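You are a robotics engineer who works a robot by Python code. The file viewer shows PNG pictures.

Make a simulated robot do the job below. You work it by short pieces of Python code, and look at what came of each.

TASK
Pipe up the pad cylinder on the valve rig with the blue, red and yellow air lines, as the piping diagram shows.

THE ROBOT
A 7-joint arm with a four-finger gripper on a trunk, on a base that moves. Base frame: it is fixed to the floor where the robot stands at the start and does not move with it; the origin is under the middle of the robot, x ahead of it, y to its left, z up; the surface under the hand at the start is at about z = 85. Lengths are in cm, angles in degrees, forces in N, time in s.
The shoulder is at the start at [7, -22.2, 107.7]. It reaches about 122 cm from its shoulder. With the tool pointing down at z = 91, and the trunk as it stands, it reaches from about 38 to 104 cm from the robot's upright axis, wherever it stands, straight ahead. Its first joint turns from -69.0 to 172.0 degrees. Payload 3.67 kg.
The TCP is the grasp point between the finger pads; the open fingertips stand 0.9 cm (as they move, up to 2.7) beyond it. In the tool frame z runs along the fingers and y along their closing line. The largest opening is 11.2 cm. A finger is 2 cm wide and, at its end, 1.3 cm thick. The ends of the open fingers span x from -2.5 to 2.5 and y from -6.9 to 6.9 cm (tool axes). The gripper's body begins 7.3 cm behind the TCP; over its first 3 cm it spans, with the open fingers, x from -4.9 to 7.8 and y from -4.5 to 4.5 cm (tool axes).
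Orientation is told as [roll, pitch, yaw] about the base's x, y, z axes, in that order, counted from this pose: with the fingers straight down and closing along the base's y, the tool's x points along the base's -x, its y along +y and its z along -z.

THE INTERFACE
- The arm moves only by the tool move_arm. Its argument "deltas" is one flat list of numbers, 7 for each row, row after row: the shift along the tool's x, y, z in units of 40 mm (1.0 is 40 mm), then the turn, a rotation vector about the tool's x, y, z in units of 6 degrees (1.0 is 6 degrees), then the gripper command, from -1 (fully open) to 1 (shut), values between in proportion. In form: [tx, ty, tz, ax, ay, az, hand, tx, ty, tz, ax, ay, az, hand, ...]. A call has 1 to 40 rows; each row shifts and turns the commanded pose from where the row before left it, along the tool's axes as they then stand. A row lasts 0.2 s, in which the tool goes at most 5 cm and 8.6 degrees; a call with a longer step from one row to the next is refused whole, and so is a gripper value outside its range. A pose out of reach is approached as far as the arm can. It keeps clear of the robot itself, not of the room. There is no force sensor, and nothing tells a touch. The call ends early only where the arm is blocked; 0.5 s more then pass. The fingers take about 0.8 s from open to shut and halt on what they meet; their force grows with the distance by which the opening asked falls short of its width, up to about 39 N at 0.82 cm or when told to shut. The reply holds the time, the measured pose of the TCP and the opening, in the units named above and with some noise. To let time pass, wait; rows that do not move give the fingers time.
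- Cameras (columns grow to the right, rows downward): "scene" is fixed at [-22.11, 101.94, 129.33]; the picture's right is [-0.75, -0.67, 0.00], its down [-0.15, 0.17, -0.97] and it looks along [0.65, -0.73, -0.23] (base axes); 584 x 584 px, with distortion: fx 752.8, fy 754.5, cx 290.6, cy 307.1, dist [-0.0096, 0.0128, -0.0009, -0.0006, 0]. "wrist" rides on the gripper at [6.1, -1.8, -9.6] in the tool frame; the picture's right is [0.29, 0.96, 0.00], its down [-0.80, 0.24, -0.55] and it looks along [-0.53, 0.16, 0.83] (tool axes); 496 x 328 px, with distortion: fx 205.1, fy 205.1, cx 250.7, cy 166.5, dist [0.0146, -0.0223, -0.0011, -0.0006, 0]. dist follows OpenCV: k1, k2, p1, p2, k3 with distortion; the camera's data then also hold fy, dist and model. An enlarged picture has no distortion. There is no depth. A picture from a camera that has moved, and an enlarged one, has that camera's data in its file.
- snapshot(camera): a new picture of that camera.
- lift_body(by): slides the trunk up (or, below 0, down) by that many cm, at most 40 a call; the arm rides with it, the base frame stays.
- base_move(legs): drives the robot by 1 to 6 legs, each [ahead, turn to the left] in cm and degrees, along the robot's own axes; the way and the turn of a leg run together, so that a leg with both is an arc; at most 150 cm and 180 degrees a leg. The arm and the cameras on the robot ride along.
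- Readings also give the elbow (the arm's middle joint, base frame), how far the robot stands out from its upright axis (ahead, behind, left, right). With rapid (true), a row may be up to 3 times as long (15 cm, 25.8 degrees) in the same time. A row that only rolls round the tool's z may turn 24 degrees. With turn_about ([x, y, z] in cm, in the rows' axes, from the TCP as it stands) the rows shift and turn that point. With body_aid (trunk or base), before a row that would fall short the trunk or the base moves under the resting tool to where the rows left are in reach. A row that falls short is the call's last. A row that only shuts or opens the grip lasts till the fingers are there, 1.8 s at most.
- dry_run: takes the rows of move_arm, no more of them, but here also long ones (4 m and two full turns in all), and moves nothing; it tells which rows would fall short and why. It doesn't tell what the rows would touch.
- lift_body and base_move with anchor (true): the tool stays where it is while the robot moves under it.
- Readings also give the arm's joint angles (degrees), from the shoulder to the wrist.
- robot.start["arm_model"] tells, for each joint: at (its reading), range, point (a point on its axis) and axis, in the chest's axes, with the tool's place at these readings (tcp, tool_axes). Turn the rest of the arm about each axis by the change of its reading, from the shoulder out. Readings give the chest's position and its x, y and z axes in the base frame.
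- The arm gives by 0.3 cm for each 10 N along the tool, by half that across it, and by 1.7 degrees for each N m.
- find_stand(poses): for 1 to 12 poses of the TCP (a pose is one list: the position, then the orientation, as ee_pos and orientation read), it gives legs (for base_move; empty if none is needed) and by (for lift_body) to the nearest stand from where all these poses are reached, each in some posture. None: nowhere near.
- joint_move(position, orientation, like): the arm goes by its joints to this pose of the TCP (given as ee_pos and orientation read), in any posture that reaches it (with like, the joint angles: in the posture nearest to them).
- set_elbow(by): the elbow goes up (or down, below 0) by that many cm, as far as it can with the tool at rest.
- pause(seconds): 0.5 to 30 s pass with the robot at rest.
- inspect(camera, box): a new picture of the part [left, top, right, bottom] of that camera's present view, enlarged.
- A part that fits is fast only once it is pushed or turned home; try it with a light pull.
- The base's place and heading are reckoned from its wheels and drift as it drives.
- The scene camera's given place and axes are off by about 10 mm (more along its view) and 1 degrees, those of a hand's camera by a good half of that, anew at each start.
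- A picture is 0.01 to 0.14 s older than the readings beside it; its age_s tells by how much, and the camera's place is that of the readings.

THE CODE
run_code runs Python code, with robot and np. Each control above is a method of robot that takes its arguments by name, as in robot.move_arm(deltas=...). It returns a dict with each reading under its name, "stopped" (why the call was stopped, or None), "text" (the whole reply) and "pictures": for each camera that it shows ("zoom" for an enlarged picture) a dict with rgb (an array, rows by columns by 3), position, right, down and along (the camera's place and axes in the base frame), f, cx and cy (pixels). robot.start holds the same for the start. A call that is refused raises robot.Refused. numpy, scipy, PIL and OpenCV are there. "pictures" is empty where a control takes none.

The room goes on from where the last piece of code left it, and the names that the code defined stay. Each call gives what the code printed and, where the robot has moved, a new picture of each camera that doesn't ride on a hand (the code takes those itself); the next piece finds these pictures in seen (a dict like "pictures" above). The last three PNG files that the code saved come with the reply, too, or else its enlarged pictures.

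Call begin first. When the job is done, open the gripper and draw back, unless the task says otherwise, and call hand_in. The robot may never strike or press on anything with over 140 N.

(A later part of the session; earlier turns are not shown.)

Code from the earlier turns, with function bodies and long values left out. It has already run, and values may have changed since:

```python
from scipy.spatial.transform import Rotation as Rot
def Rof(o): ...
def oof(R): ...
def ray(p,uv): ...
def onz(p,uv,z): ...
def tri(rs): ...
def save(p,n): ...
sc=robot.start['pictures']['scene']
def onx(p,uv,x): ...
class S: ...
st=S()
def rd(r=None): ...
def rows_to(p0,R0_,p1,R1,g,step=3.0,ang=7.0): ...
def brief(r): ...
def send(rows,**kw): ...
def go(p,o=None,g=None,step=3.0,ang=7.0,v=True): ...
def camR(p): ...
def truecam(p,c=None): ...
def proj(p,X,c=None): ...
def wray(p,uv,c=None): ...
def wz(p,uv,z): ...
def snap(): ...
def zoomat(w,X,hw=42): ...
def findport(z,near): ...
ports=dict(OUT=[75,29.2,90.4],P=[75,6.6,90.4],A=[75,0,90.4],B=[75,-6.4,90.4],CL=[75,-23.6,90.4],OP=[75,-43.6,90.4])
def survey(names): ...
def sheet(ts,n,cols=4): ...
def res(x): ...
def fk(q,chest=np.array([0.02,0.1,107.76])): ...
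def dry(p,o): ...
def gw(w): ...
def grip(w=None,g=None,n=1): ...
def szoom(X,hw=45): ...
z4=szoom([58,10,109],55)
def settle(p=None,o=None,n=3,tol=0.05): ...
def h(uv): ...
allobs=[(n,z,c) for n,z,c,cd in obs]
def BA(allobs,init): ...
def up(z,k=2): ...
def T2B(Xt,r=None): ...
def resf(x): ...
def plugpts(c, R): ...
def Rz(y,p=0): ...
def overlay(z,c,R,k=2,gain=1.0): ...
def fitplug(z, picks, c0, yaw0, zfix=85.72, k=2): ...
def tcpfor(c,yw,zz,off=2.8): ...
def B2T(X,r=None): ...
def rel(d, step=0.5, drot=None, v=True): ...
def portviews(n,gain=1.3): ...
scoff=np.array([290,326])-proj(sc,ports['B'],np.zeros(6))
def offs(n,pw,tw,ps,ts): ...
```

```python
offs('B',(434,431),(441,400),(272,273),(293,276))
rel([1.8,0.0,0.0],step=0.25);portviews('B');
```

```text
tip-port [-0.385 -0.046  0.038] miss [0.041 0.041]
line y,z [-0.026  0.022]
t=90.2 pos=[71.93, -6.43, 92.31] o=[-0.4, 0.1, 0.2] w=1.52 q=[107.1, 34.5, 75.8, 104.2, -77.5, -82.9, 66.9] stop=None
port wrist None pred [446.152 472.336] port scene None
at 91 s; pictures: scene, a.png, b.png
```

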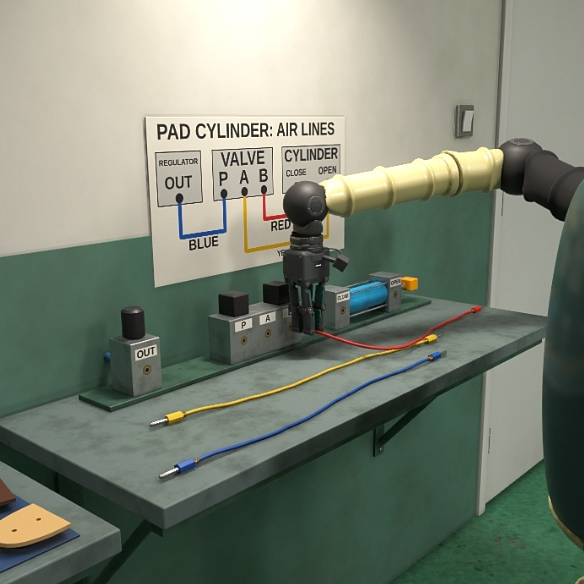

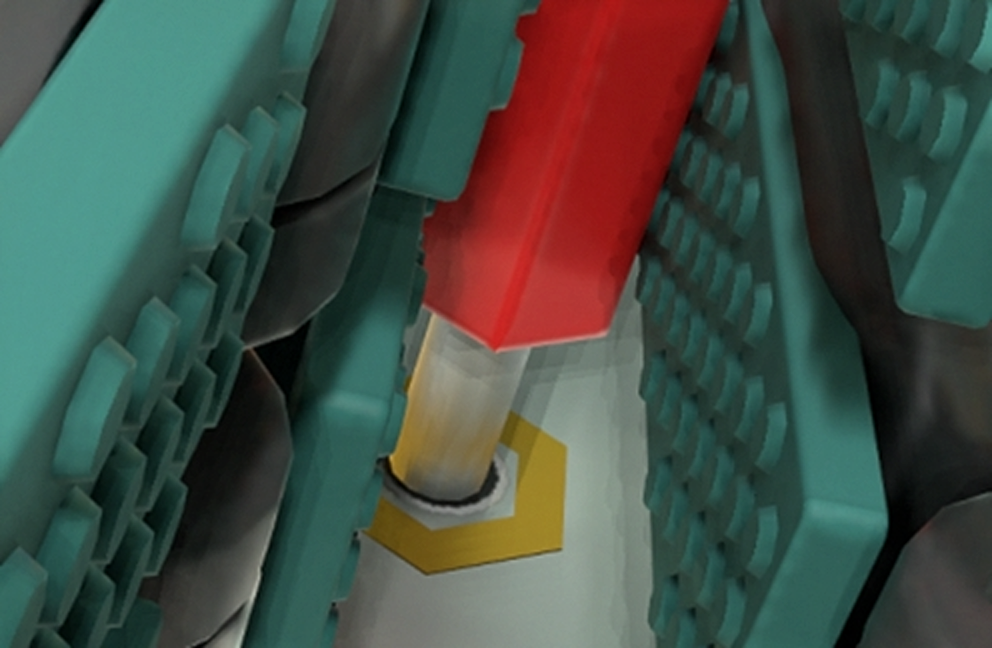

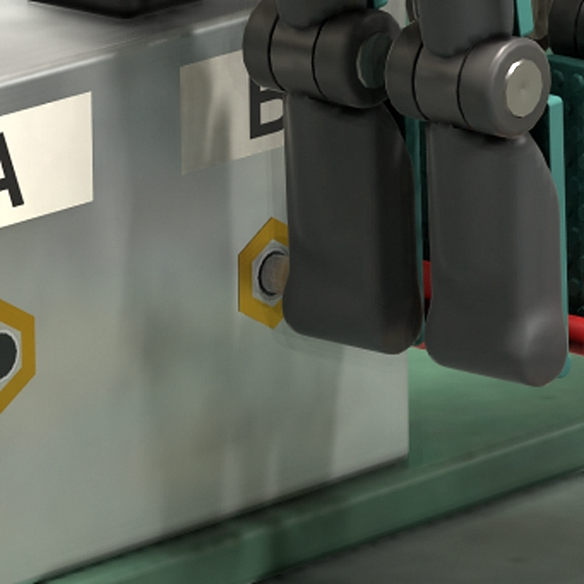

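```python
FB=[200,140,296,214]
def fz(): return robot.inspect(camera='wrist',box=FB)['pictures']['zoom']
def br(im,g=1.4): return np.clip(im.astype(float)*g,0,255).astype(np.uint8)
ts=[br(fz()['rgb'])]
for d in (0.5,0.4,0.3):
    rel([d,0,0],step=0.2,v=False);rd();print(brief(st.last));ts.append(br(fz()['rgb']))
sheet(ts,'a.png',2)
```

```text
t=91.9 pos=[72.27, -6.44, 92.38] o=[-0.4, 0.1, 0.4] w=1.52 q=[107.1, 34.4, 75.6, 103.7, -77.4, -82.9, 66.3] stop=None
t=93.3 pos=[72.42, -6.38, 92.37] o=[-0.1, 0.3, 0.0] w=1.52 q=[107.0, 34.3, 75.6, 103.3, -77.1, -82.7, 66.3] stop=None
t=94.4 pos=[72.82, -6.25, 92.37] o=[0.0, 0.3, 0.1] w=1.52 q=[107.0, 34.2, 75.6, 102.8, -77.0, -82.7, 65.8] stop=None
at 94 s; pictures: scene, a.png
```

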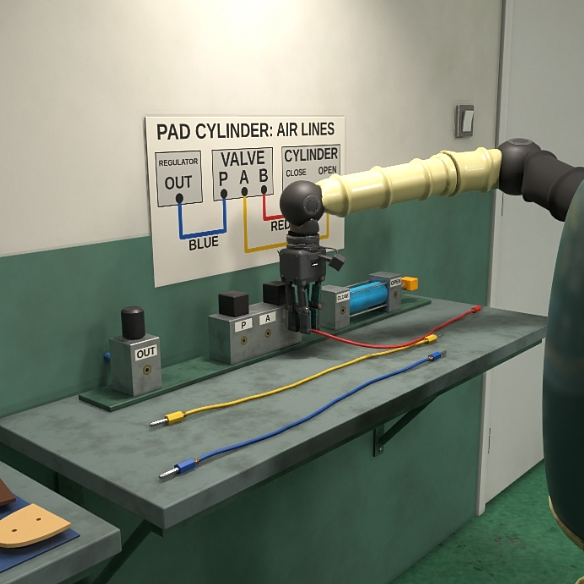

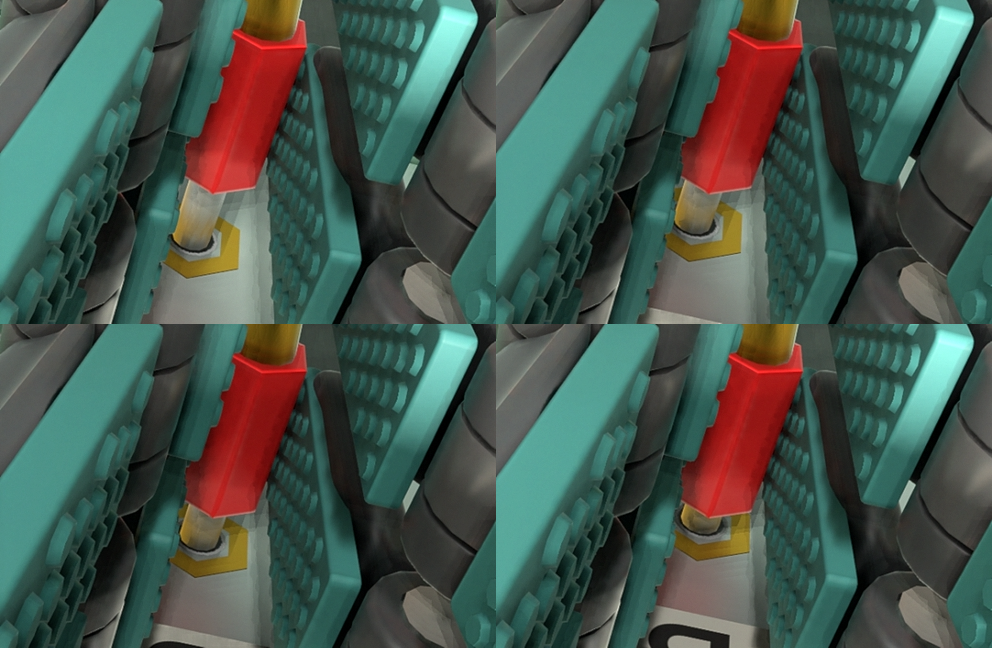

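```python
ts=[]
for d in (0.25,0.25,0.2,0.15):
    rel([d,0,0],step=0.2,v=False);rd();print(brief(st.last));ts.append(br(fz()['rgb']))
sheet(ts,'a.png',2)
```

```text
t=95.5 pos=[73.06, -6.28, 92.42] o=[0.0, 0.5, 0.2] w=1.52 q=[106.1, 34.2, 76.4, 102.4, -77.4, -83.3, 65.7] stop=None
t=96.6 pos=[73.29, -6.33, 92.28] o=[-0.1, 0.4, 0.0] w=1.52 q=[106.1, 34.0, 76.3, 102.1, -77.6, -83.2, 65.6] stop=None
t=97.8 pos=[73.59, -6.38, 92.37] o=[-0.1, 0.5, 0.1] w=1.52 q=[106.1, 33.9, 76.3, 101.7, -77.4, -83.2, 65.2] stop=None
t=98.7 pos=[73.61, -6.37, 92.37] o=[-0.1, 0.6, 0.1] w=1.52 q=[106.1, 33.9, 76.2, 101.5, -77.3, -83.3, 65.1] stop=None
at 99 s; pictures: scene, a.png
```

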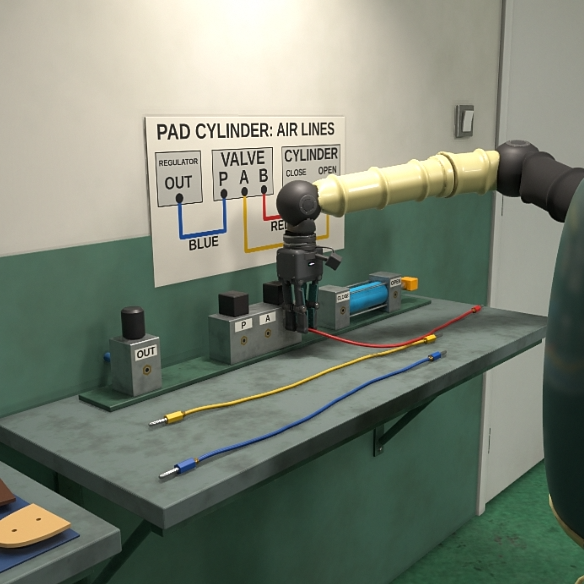

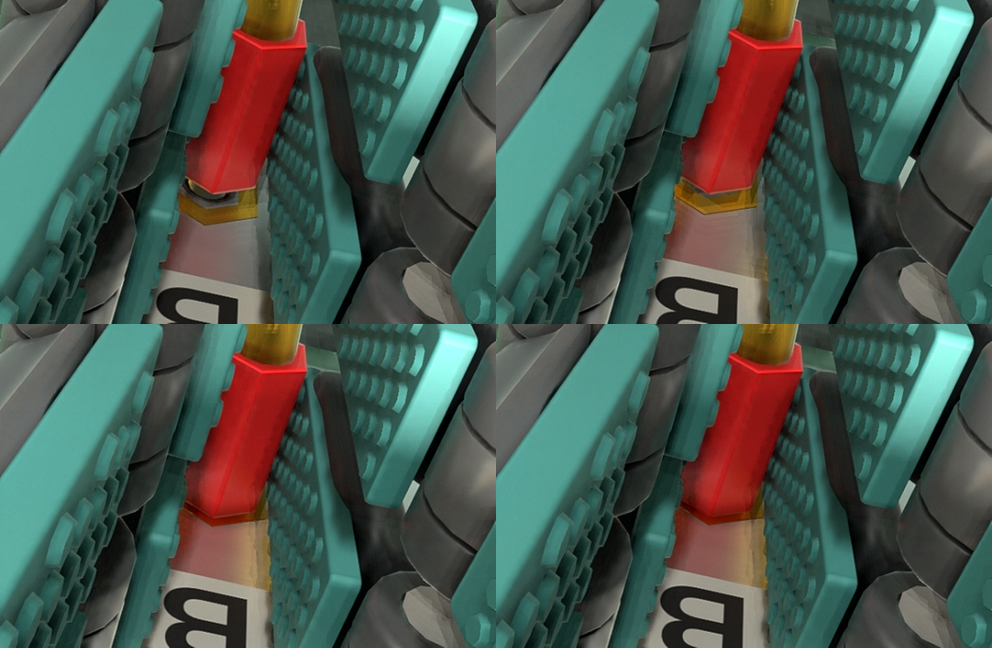

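```python
ts=[]
for d in (0.15,-0.3,-0.2,-0.15):
    rel([d,0,0],step=0.2,v=False);rd();print(brief(st.last));ts.append(br(fz()['rgb']))
sheet(ts,'a.png',2)
```

```text
t=99.6 pos=[73.62, -6.36, 92.38] o=[0.0, 0.7, 0.1] w=1.52 q=[106.1, 33.7, 76.2, 101.4, -77.2, -83.3, 65.2] stop=None
t=100.8 pos=[73.6, -6.36, 92.35] o=[-0.1, 0.4, 0.0] w=1.52 q=[106.3, 33.8, 76.1, 101.7, -77.5, -83.1, 65.5] stop=None
t=101.8 pos=[73.6, -6.36, 92.35] o=[-0.1, 0.3, 0.0] w=1.52 q=[106.3, 33.9, 76.0, 101.9, -77.5, -83.0, 65.5] stop=None
t=102.7 pos=[73.59, -6.38, 92.33] o=[0.1, 0.1, 0.2] w=1.52 q=[106.4, 34.1, 76.0, 102.1, -77.7, -82.7, 65.4] stop=None
at 103 s; pictures: scene, a.png
```

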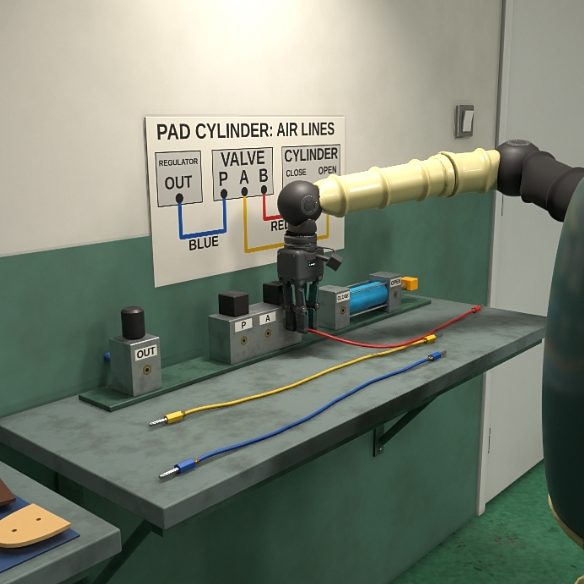

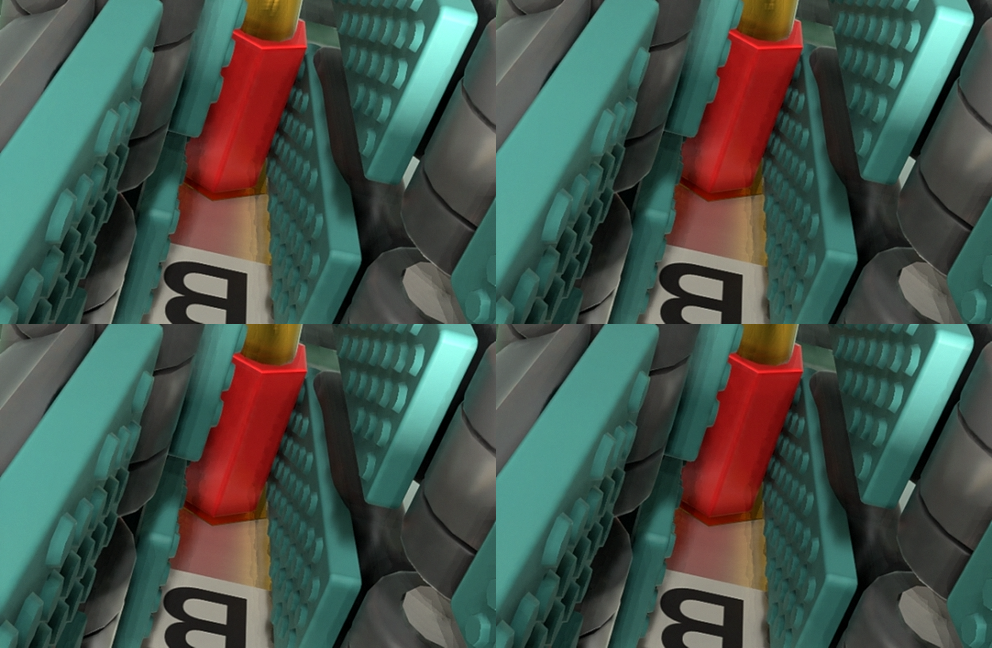

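```python
rel([0.3,0,0],step=0.2);grip(3.2,n=3);rel([-0.6,0,0]);rel([0,0,7],step=1.0)
save(szoom(ports['B'],25),'b.png')
go([52,-25,112],[0,0,0],g=-1);rd();w=snap();save(up(w),'a.png')
```

```text
t=103.4 pos=[73.6, -6.37, 92.35] o=[0.0, 0.2, 0.1] w=1.52 q=[106.4, 33.9, 76.0, 101.8, -77.4, -82.9, 65.3] stop=None
t=104.4 pos=[73.67, -6.46, 92.3] o=[-0.1, 0.3, 0.0] w=3.23 q=[106.4, 33.8, 76.0, 101.5, -77.3, -83.0, 65.1] stop=None
t=105.1 pos=[73.22, -6.32, 92.34] o=[0.0, 0.2, 0.1] w=3.23 q=[106.6, 34.1, 75.8, 102.3, -77.3, -82.8, 65.6] stop=None
t=107.0 pos=[73.15, -6.25, 99.33] o=[0.0, 0.3, 0.1] w=3.23 q=[110.6, 33.9, 78.5, 100.7, -73.0, -87.3, 64.6] stop=None
t=109.6 pos=[51.88, -25.35, 112.09] o=[0.0, -0.5, 0.0] w=11.15 q=[125.8, 62.3, 84.1, 126.0, -61.7, -100.7, 65.5] stop=None
at 110 s; pictures: scene, b.png, a.png
```

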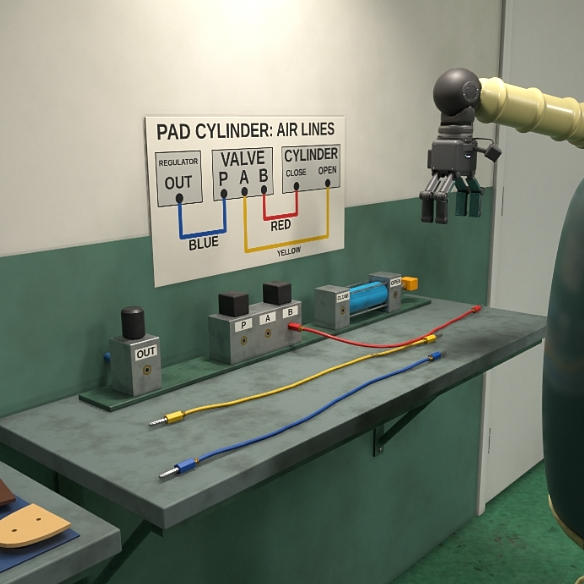

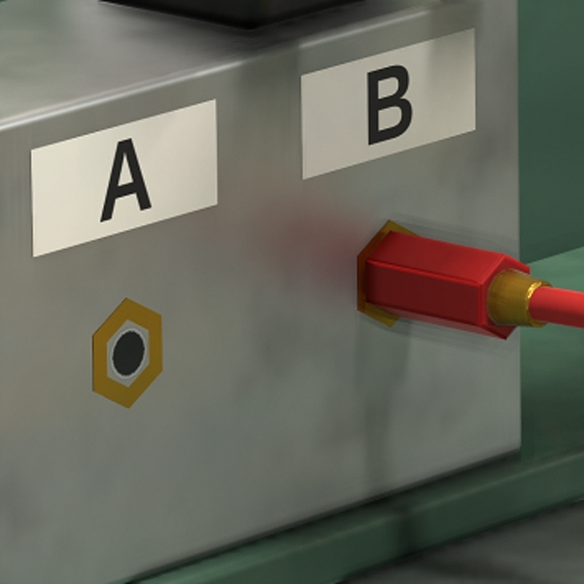

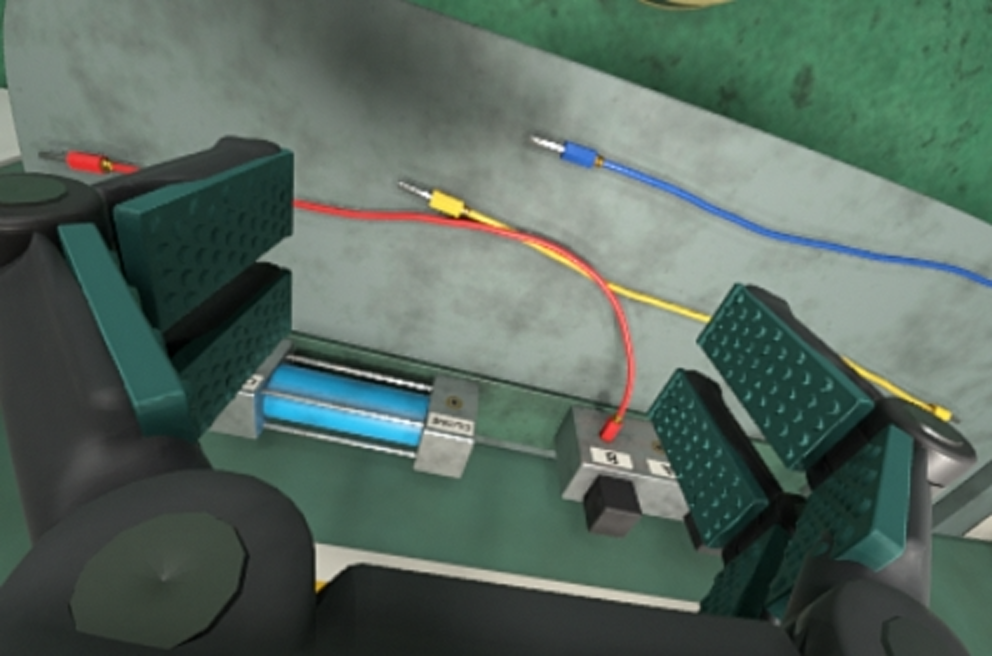

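```python
print('edge',wz(w,h((400,0)),85),wz(w,h((990,222)),85),'right end',wz(w,h((15,100)),85))
for n,uv in dict(redR=(87,162),yelR=(448,204),blueR=(580,154)).items(): print(n,wz(w,h(uv),85.9))
go([50,38,104],[0,0,85],g=gw(4.5))
go([50,40.5,95],[0,0,88]);rd();w=snap();save(w,'b.png')
z=zoomat(w,[50,44.5,85.7],55);save(br(up(z),1.3),'a.png')
```

```text
edge [ 45.812 -34.699  85.   ] [45.599 18.487 85.   ] right end [ 59.78 -63.82  85.  ]
redR [ 63.089 -57.658  85.9  ]
yelR [ 58.092 -28.601  85.9  ]
blueR [ 51.275 -19.458  85.9  ]
t=115.0 pos=[50.52, 38.36, 103.93] o=[0.0, -0.1, 84.4] w=4.51 q=[110.9, -9.9, 91.7, 88.7, -69.4, -88.5, 14.2] stop=None
t=116.3 pos=[49.92, 40.38, 95.02] o=[0.0, 0.2, 88.2] w=4.51 q=[106.0, -12.7, 87.0, 89.0, -74.2, -84.2, 12.2] stop=None
at 117 s; pictures: scene, b.png, a.png
```

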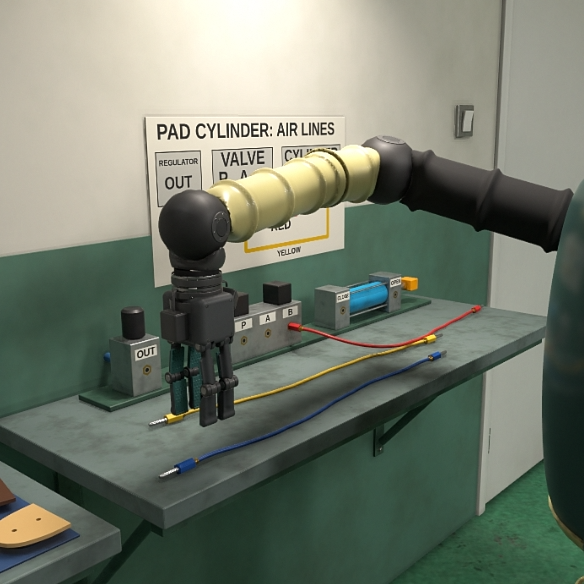

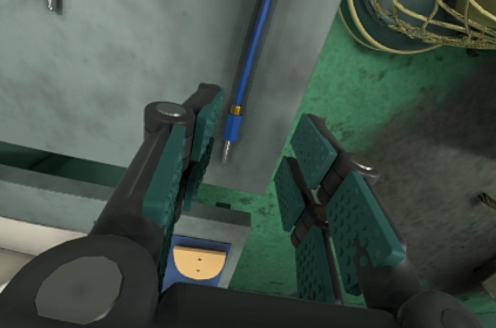

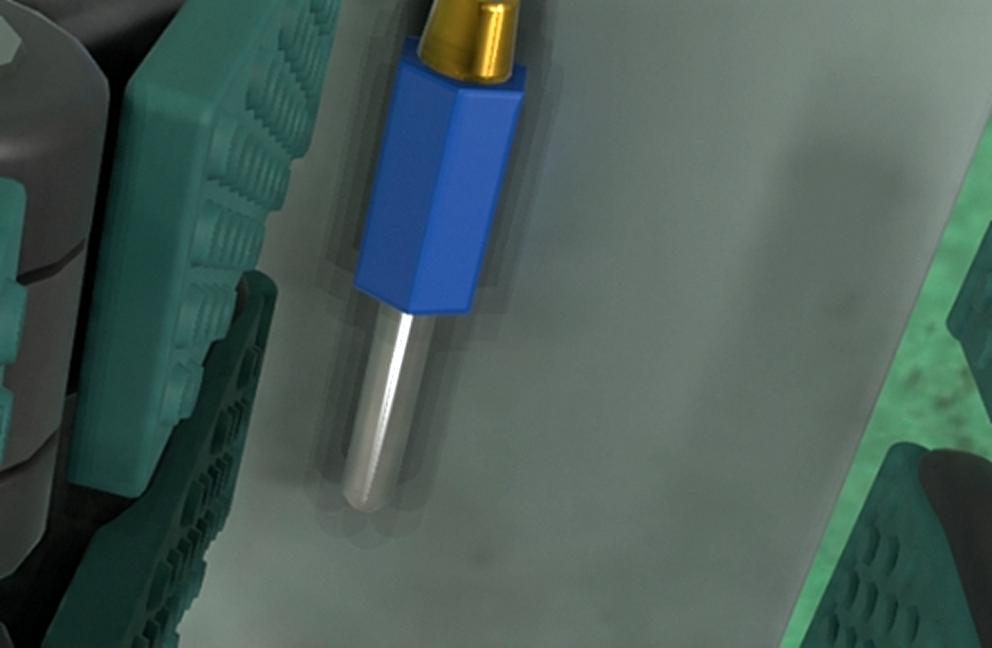

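```python
pk=dict(F0=(408,315),F5=(471,312),F1=(354,286),R0=(460,90),R5=(523,94),R1=(401,61),R2=(407,37),R4=(526,67))
fitplug(z,pk,[50,44],88,None);c,yw=fitplug(z,pk,[50,44],88)
def lower(c,yw):
    go(tcpfor(c,yw,91),[0,0,yw],g=gw(3.3),step=1.5,v=False);go(tcpfor(c,yw,88.8),[0,0,yw],step=1.0);rd();w=snap()
    z=zoomat(w,c+[0,0,0.3],60);save(overlay(z,c,Rz(yw),gain=1.5),'a.png');return z
z=lower(c,yw)
```

```text
fit [50.916 44.326 90.074 85.491] res [ 0.487 -0.157 -0.79   0.423  0.196 -0.117 -0.181 -0.147  0.26  -0.763
 -0.33   0.155  0.132  0.225  0.224  0.416]
fit [50.918 44.233 90.066] res [ 0.254  0.889 -0.65   1.44  -0.37   0.735 -0.076 -0.528  0.783 -1.113
 -0.618 -0.413 -0.102 -0.478  0.749 -0.08 ]
t=118.8 pos=[50.88, 41.44, 88.82] o=[-0.1, -0.1, 90.0] w=3.31 q=[102.1, -14.1, 83.1, 87.6, -77.9, -80.9, 9.9] stop=None
at 119 s; pictures: scene, a.png
```

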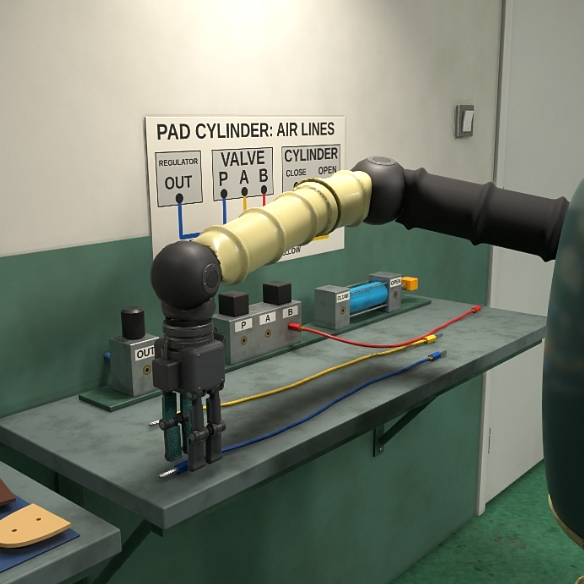

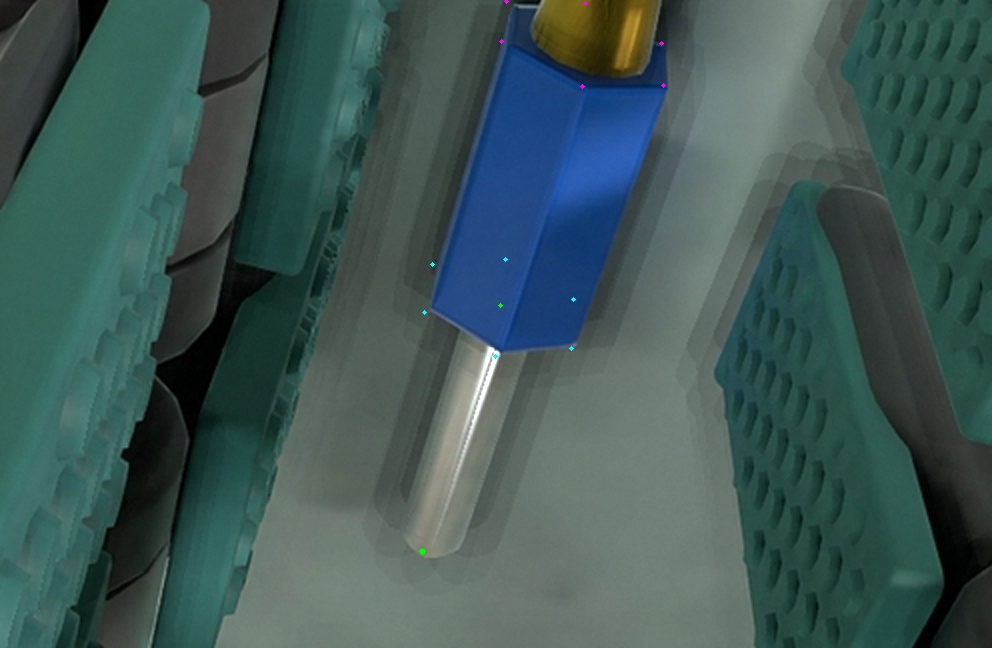

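```python
def grasp(c,dx=0.0,dy=0.0,dz=None):
    dz=87.87-st.last['ee_pos'][2] if dz is None else dz
    rel(st.R@np.array([dx,dy,0])+[0,0,dz],step=0.5);rd()
    grip(1.8,n=2);grip(g=1,n=4);rd()
    z2=szoom(c+[0,0,1],35);save(z2,'b.png');st.zg=fz();save(br(up(st.zg)),'a.png')
grasp(c,dy=-0.08)
rel([0,0,5],step=1.0)
```

```text
t=120.1 pos=[51.01, 41.38, 87.77] o=[-0.1, -0.1, 90.0] w=3.31 q=[101.7, -14.1, 82.3, 87.6, -78.2, -80.1, 9.9] stop=None
t=121.3 pos=[51.04, 41.38, 87.75] o=[-0.1, -0.1, 90.0] w=1.79 q=[101.7, -14.1, 82.3, 87.6, -78.2, -80.1, 9.8] stop=None
t=122.5 pos=[51.05, 41.38, 87.79] o=[0.0, -0.1, 90.0] w=1.51 q=[101.7, -14.1, 82.3, 87.6, -78.2, -80.1, 9.8] stop=None
t=125.1 pos=[51.0, 41.2, 92.6] o=[-0.1, -0.1, 90.0] w=1.51 q=[104.6, -13.5, 85.3, 87.4, -75.5, -82.7, 9.3] stop=None
at 125 s; pictures: scene, b.png, a.png
```

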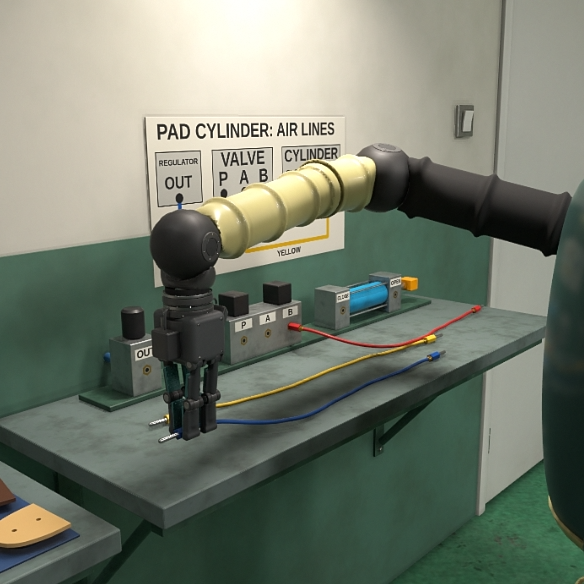

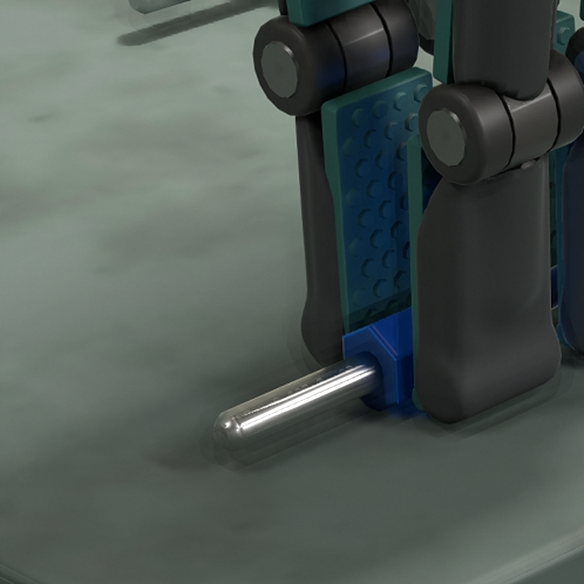

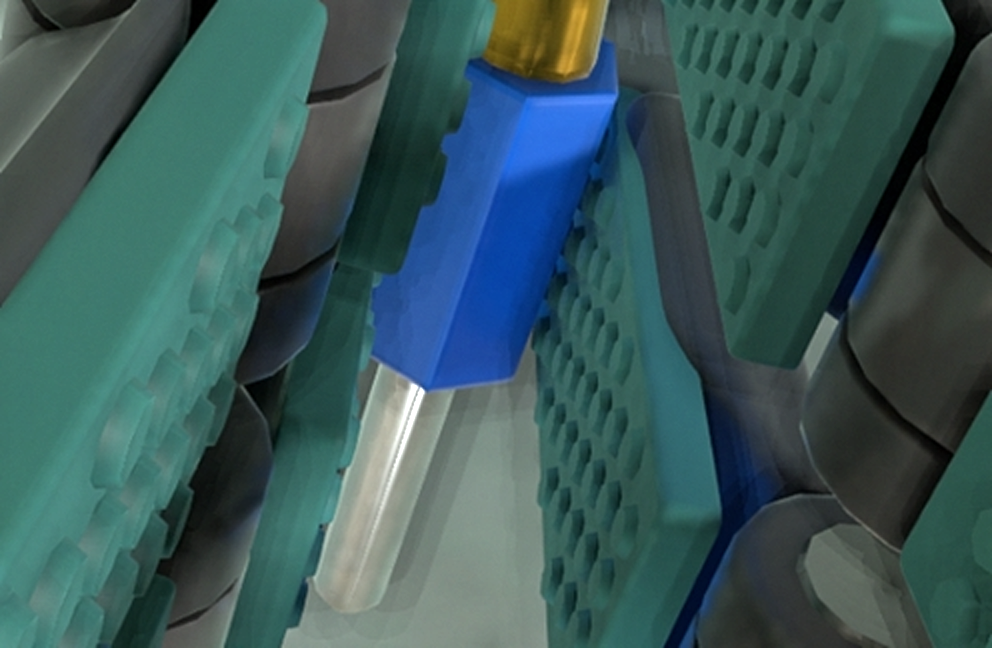

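```python
for p,o in [([54,55,93],[0,0,85]),([55,58,93],[0,0,85]),([55,61,93],[0,0,85]),([56,64,93],[0,0,85])]:
    rows=rows_to(st.p,st.R,p,Rof(o),1,step=2)
    print(p,robot.dry_run(deltas=[float(v) for row in rows for v in row])['text'])
```

```text
[54, 55, 93] would fall short: row 5, 6, 7 (row 5: joint 2 at its end (1 is at the shoulder); short by 1.0 cm and 0.0 degrees; no clear posture reaches the last pose from here; it does with the tool turned by [15.0, -1.0, 0.0] degrees about the base axes; with body_aid the robot looks for a place from which the rows are in reach)
[55, 58, 93] would fall short: row 5, 6, 7, 8, 9 (row 5: joint 2 at its end (1 is at the shoulder); short by 0.5 cm and 0.0 degrees; no clear posture reaches the last pose from here; it does with the tool turned by [30.0, -3.0, 0.0] degrees about the base axes; with body_aid the robot looks for a place from which the rows are in reach)
[55, 61, 93] would fall short: row 5, 6, 7, 8, 9, 10 (row 5: joint 2 at its end (1 is at the shoulder); short by 1.1 cm and 0.0 degrees; no clear posture reaches the last pose from here; it does with the tool turned by [30.0, -3.0, 0.0] degrees about the base axes; with body_aid the robot looks for a place from which the rows are in reach)
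[56, 64, 93] would fall short: row 5, 6, 7, 8, 9, 10, 11, 12 (row 5: joint 2 at its end (1 is at the shoulder); short by 0.7 cm and 0.0 degrees; no clear posture reaches the last pose from here; with body_aid the robot looks for a place from which the rows are in reach)
at 125 s; pictures: scene
```

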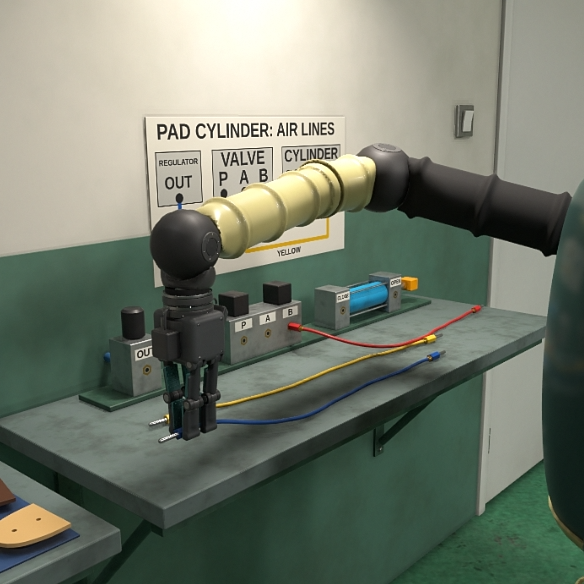

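```python
Rtilt=lambda a,y:Rot.from_euler('x',a,degrees=True).as_matrix()@Rof([0,0,y])
path=[([53,48,95],Rtilt(8,88)),([54,55,97],Rtilt(22,87)),([55,61,98],Rtilt(35,86))]
rows=[];p0,Ra=st.p,st.R
for p,R in path:
    rows+=rows_to(p0,Ra,p,R,1,step=1.2,ang=4);p0,Ra=np.array(p,float),R
t=robot.dry_run(deltas=[float(v) for row in rows for v in row])['text'];print(t)
if t.startswith('every'):
    r=send(rows);st.p,st.R=p0,Ra;print(brief(r))
```

```text
every row is in reach
t=129.4 pos=[54.95, 60.75, 97.89] o=[2.4, -34.8, 85.3] w=1.51 q=[97.8, -21.3, 92.3, 71.4, -85.3, -57.0, 7.7] stop=None
at 129 s; pictures: scene
```

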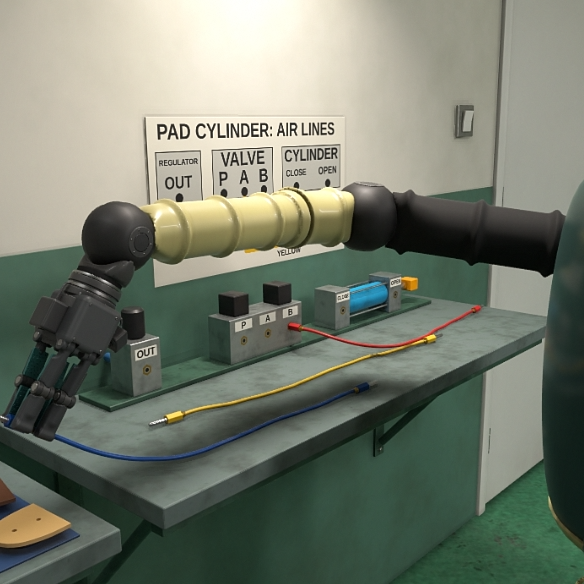

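```python
def follow(path,step=1.2,ang=4):
    rows=[];p0,Ra=st.p,st.R
    for p,R in path:
        R=Rof(R) if np.ndim(R)==1 else R
        rows+=rows_to(p0,Ra,p,R,st.g,step=step,ang=ang);p0,Ra=np.array(p,float),R
    t=robot.dry_run(deltas=[float(v) for row in rows[:40] for v in row])['text']
    if t.startswith('every'):
        r=send(rows);st.p,st.R=p0,Ra;print(brief(r));return True
    print(t);return False
if follow([([57,55,97],Rtilt(24,75)),([61,46,95],Rtilt(8,50)),([65,38,94],[0,0,20])]):
    follow([([66.5,29.1,92.4],[0,0,0])])
    go([67,29.1,92.4],[0,0,0],step=0.5);rd();w=snap();save(w,'a.png');save(szoom([74,29,95],55),'b.png')
```

```text
t=134.5 pos=[64.92, 37.9, 94.17] o=[-0.5, -0.3, 20.0] w=1.55 q=[106.2, -10.6, 80.8, 75.0, -71.8, -83.1, 63.2] stop=None
t=136.5 pos=[66.41, 28.92, 92.38] o=[-0.1, 0.1, 0.1] w=1.55 q=[106.8, -1.1, 78.0, 85.0, -71.9, -79.8, 82.6] stop=None
t=137.4 pos=[67.0, 29.2, 92.5] o=[-0.2, 0.1, 0.2] w=1.55 q=[106.7, -1.4, 78.2, 83.8, -71.7, -80.4, 81.7] stop=None
at 138 s; pictures: scene, a.png, b.png
```

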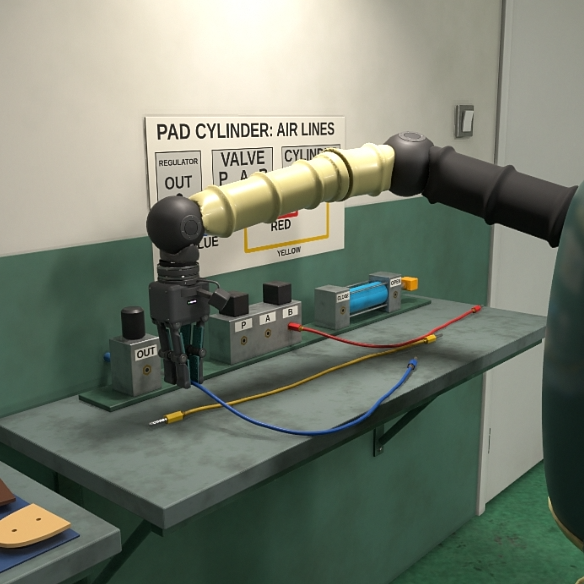

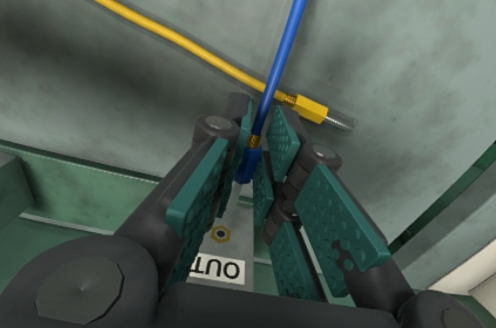

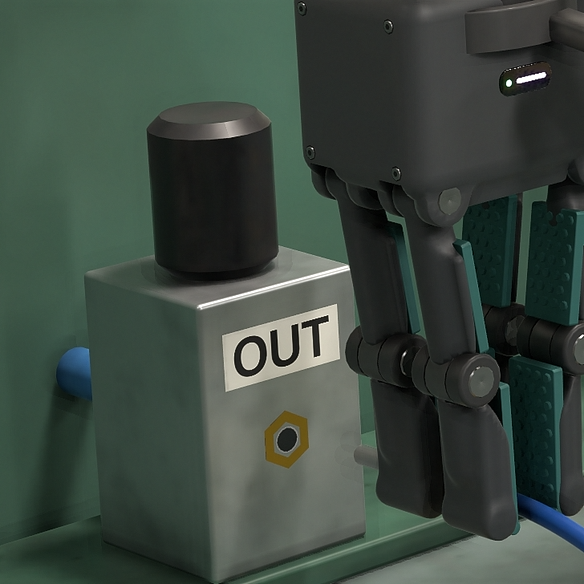

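```python
zk=szoom([74,29,95],55)
o,dp=ray(zk,(286,439));o_=ports['OUT']-dp*np.dot(ports['OUT']-o,dp)
for n,uv in dict(knobtop=(209,117),knobR=(272,130),knobL=(147,133)).items():
    d=ray(zk,uv)[1];print(n,o_+d*(29.15-o_[1])/d[1])
o,dp=ray(z4,(333,500));
for n,uv in dict(boxbottom=(175,143),tip=(285,504),hinge=(290,191)).items():
    d=ray(z4,uv)[1];print(n,[ (o+d*t).round(2) for t in (120,122,124)])
rel([2.3,0.0,0.0]);portviews('OUT');
```

```text
knobtop [79.564 29.15  99.847]
knobR [76.362 29.15  99.948]
knobL [82.907 29.15  98.78 ]
boxbottom [array([ 58.79,  14.64, 114.05]), array([ 60.14,  13.18, 113.8 ]), array([ 61.49,  11.73, 113.54])]
tip [array([ 55.11,  13.82, 103.42]), array([ 56.4 ,  12.35, 102.99]), array([ 57.69,  10.88, 102.56])]
hinge [array([ 56.11,  12.48, 112.64]), array([ 57.41,  10.99, 112.36]), array([ 58.72,   9.5 , 112.08])]
t=139.1 pos=[69.3, 29.29, 92.4] o=[-0.2, 0.1, 0.2] w=1.55 q=[105.9, -1.9, 78.0, 80.5, -72.0, -81.0, 79.0] stop=None
port wrist None pred [450.478 446.416] port scene (array([255.437, 303.11 ]), array([256.55 , 303.518]))
at 140 s; pictures: scene, a.png, b.png
```

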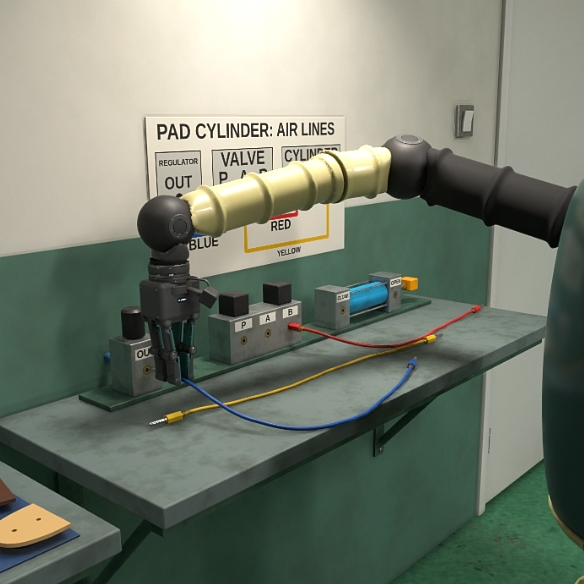

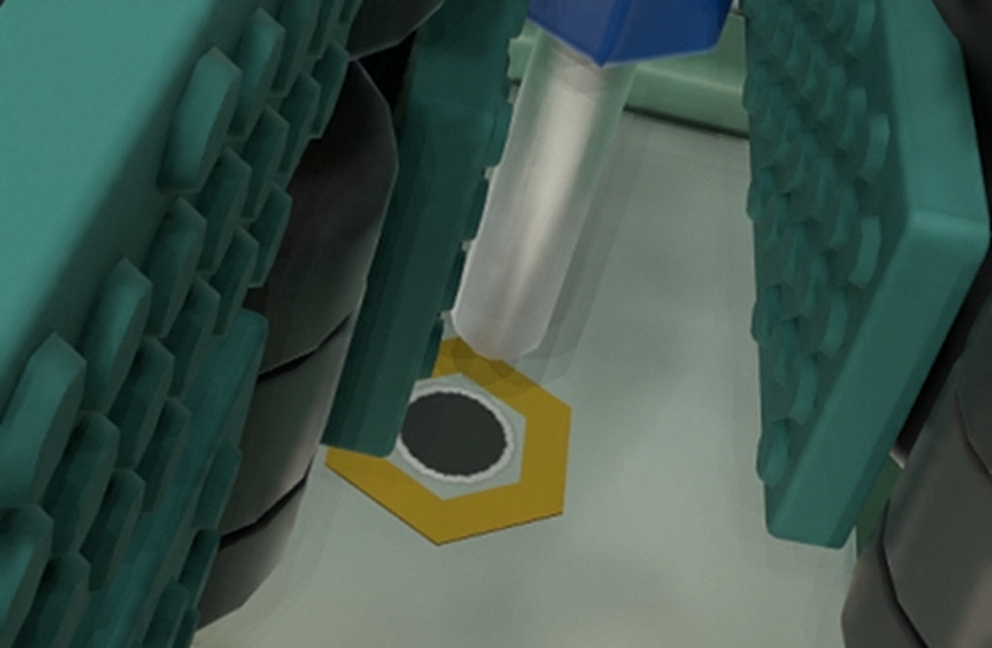

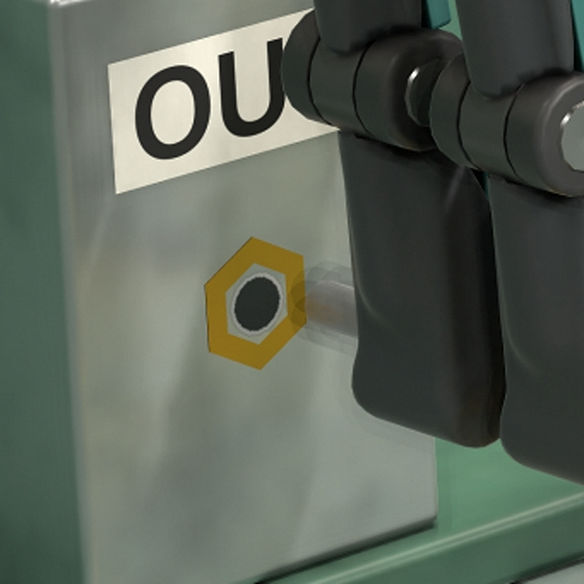

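```python
d=offs('OUT',(451,438),(501,341),(256,303),(312,305))
rel([-d[0]-0.35,-d[1],-d[2]]);portviews('OUT');
```

```text
tip-port [-1.303  0.058  0.281] miss [0.015 0.015]
line y,z [0.066 0.279]
t=140.4 pos=[70.29, 29.11, 92.02] o=[-0.2, 0.1, 0.2] w=1.55 q=[105.7, -2.2, 77.6, 79.1, -71.9, -80.8, 77.9] stop=None
port wrist None pred [456.29 457.14] port scene None
at 141 s; pictures: scene, a.png, b.png
```

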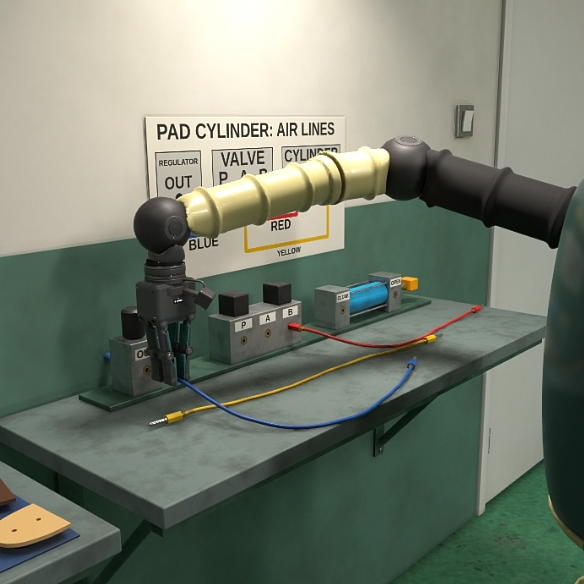

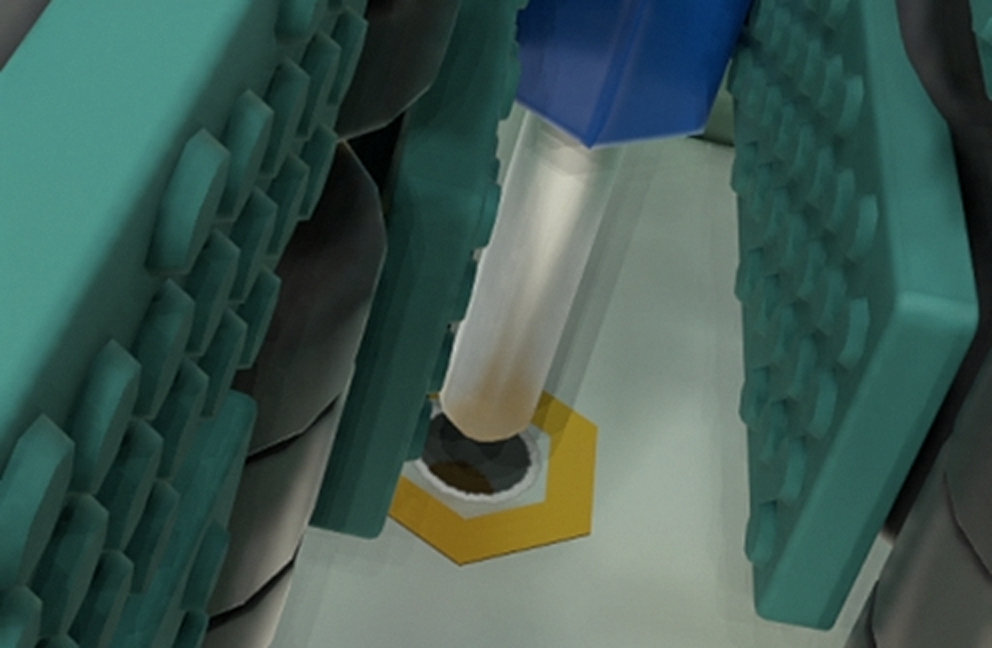

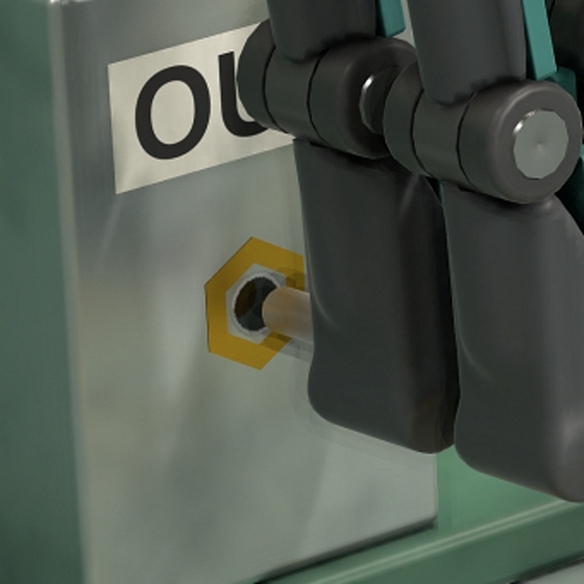

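```python
d=offs('OUT',(475,458),(487,424),(256,303),(270,308))
def push(steps,cols=2):
    ts=[]
    for d in steps:
        rel([d,0,0],step=0.25,v=False);rd();print(d,brief(st.last));ts.append(br(fz()['rgb']))
    sheet(ts,'a.png',cols)
rel([0,-d[1]*0.7,-d[2]*0.7])
push([1.0,0.8,0.6,0.6])
save(szoom([76,29,96],40),'b.png')
```

```text
tip-port [-0.315  0.004 -0.003] miss [0.002 0.002]
line y,z [ 0.003 -0.003]
t=141.2 pos=[70.27, 29.11, 92.03] o=[-0.2, 0.1, 0.2] w=1.55 q=[105.7, -2.1, 77.6, 79.2, -71.9, -80.8, 77.9] stop=None
1.0 t=142.8 pos=[71.31, 29.1, 92.22] o=[-0.1, 0.1, 0.3] w=1.47 q=[105.3, -2.4, 77.8, 77.5, -71.9, -81.4, 76.6] stop=None
0.8 t=144.5 pos=[71.94, 29.14, 92.12] o=[-0.2, 0.1, -0.1] w=1.47 q=[105.3, -2.7, 77.5, 76.4, -71.8, -81.4, 76.2] stop=None
0.6 t=145.7 pos=[72.45, 29.11, 92.1] o=[-0.2, 0.3, 0.1] w=1.47 q=[105.2, -2.9, 77.4, 75.5, -71.5, -81.5, 75.3] stop=None
0.6 t=147.1 pos=[73.07, 29.17, 92.2] o=[-0.2, 0.2, 0.1] w=1.47 q=[104.8, -3.0, 77.8, 74.6, -72.0, -82.0, 74.7] stop=None
at 147 s; pictures: scene, a.png, b.png
```

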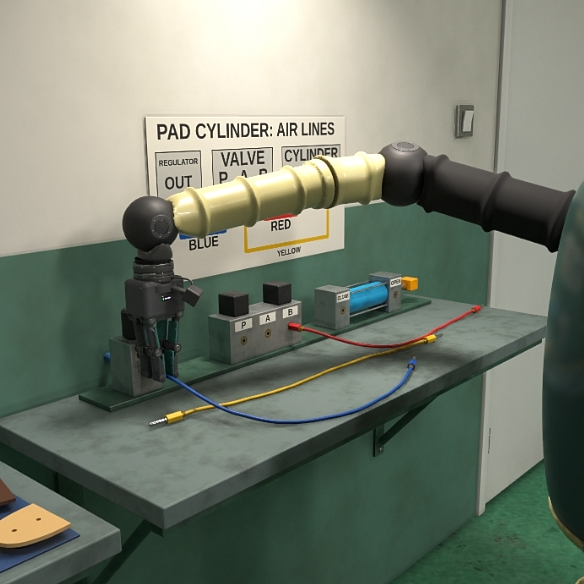

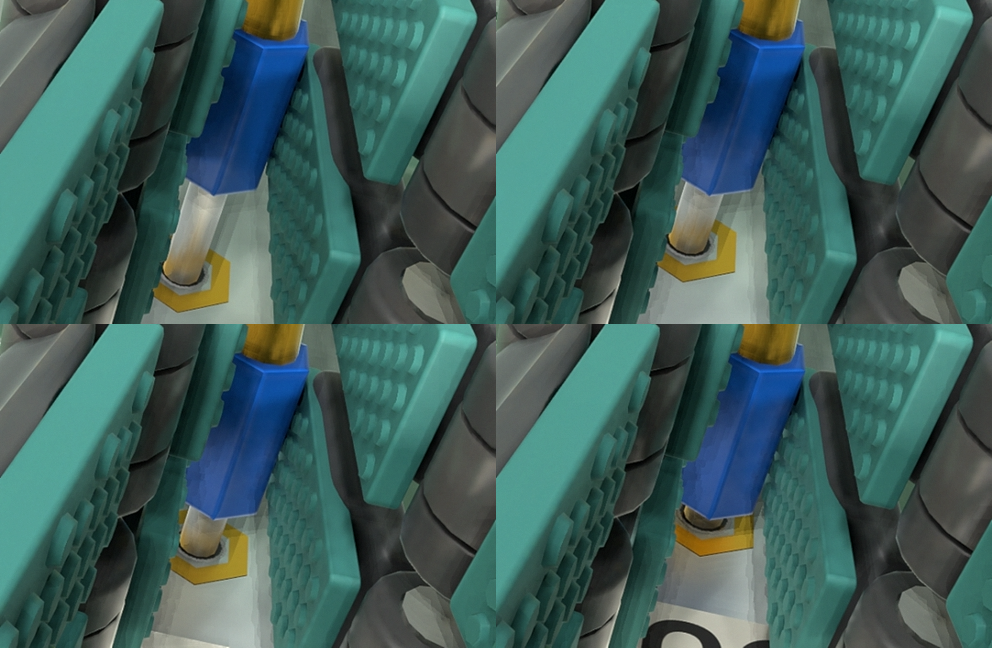

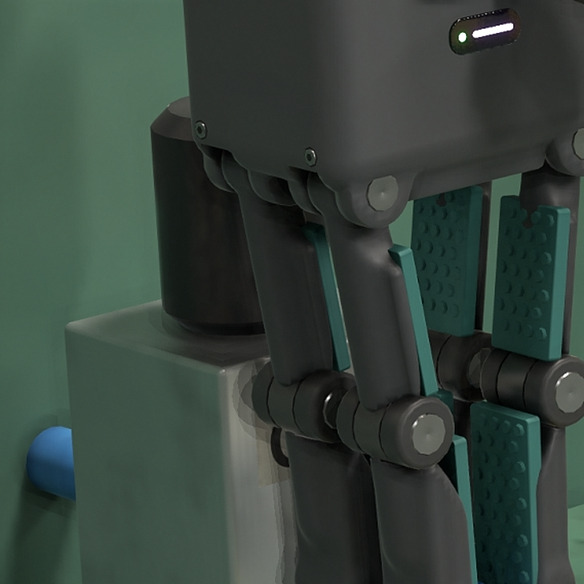

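```python
push([0.4,0.25,0.2,0.15,-0.35,-0.3],cols=3)
```

```text
0.4 t=148.3 pos=[73.45, 29.1, 92.25] o=[-0.1, 0.3, 0.2] w=1.47 q=[104.7, -3.0, 77.7, 74.0, -71.8, -82.0, 74.1] stop=None
0.25 t=149.3 pos=[73.73, 29.23, 92.04] o=[-0.1, 0.3, 0.2] w=1.47 q=[104.7, -3.1, 77.7, 73.6, -71.7, -82.1, 73.7] stop=None
0.2 t=150.3 pos=[73.75, 29.26, 92.06] o=[-0.2, 0.6, -0.2] w=1.47 q=[104.7, -3.4, 77.6, 73.2, -71.5, -82.3, 73.7] stop=None
0.15 t=151.3 pos=[73.75, 29.27, 92.06] o=[-0.3, 0.6, -0.2] w=1.47 q=[104.7, -3.4, 77.5, 73.1, -71.4, -82.4, 73.7] stop=None
-0.35 t=152.4 pos=[73.74, 29.26, 92.05] o=[-0.1, 0.4, -0.2] w=1.47 q=[104.8, -3.3, 77.5, 73.5, -71.5, -82.1, 73.8] stop=None
-0.3 t=153.6 pos=[73.73, 29.25, 92.02] o=[-0.2, 0.1, -0.1] w=1.47 q=[105.0, -3.2, 77.4, 73.8, -71.7, -81.8, 74.0] stop=None
at 154 s; pictures: scene, a.png
```

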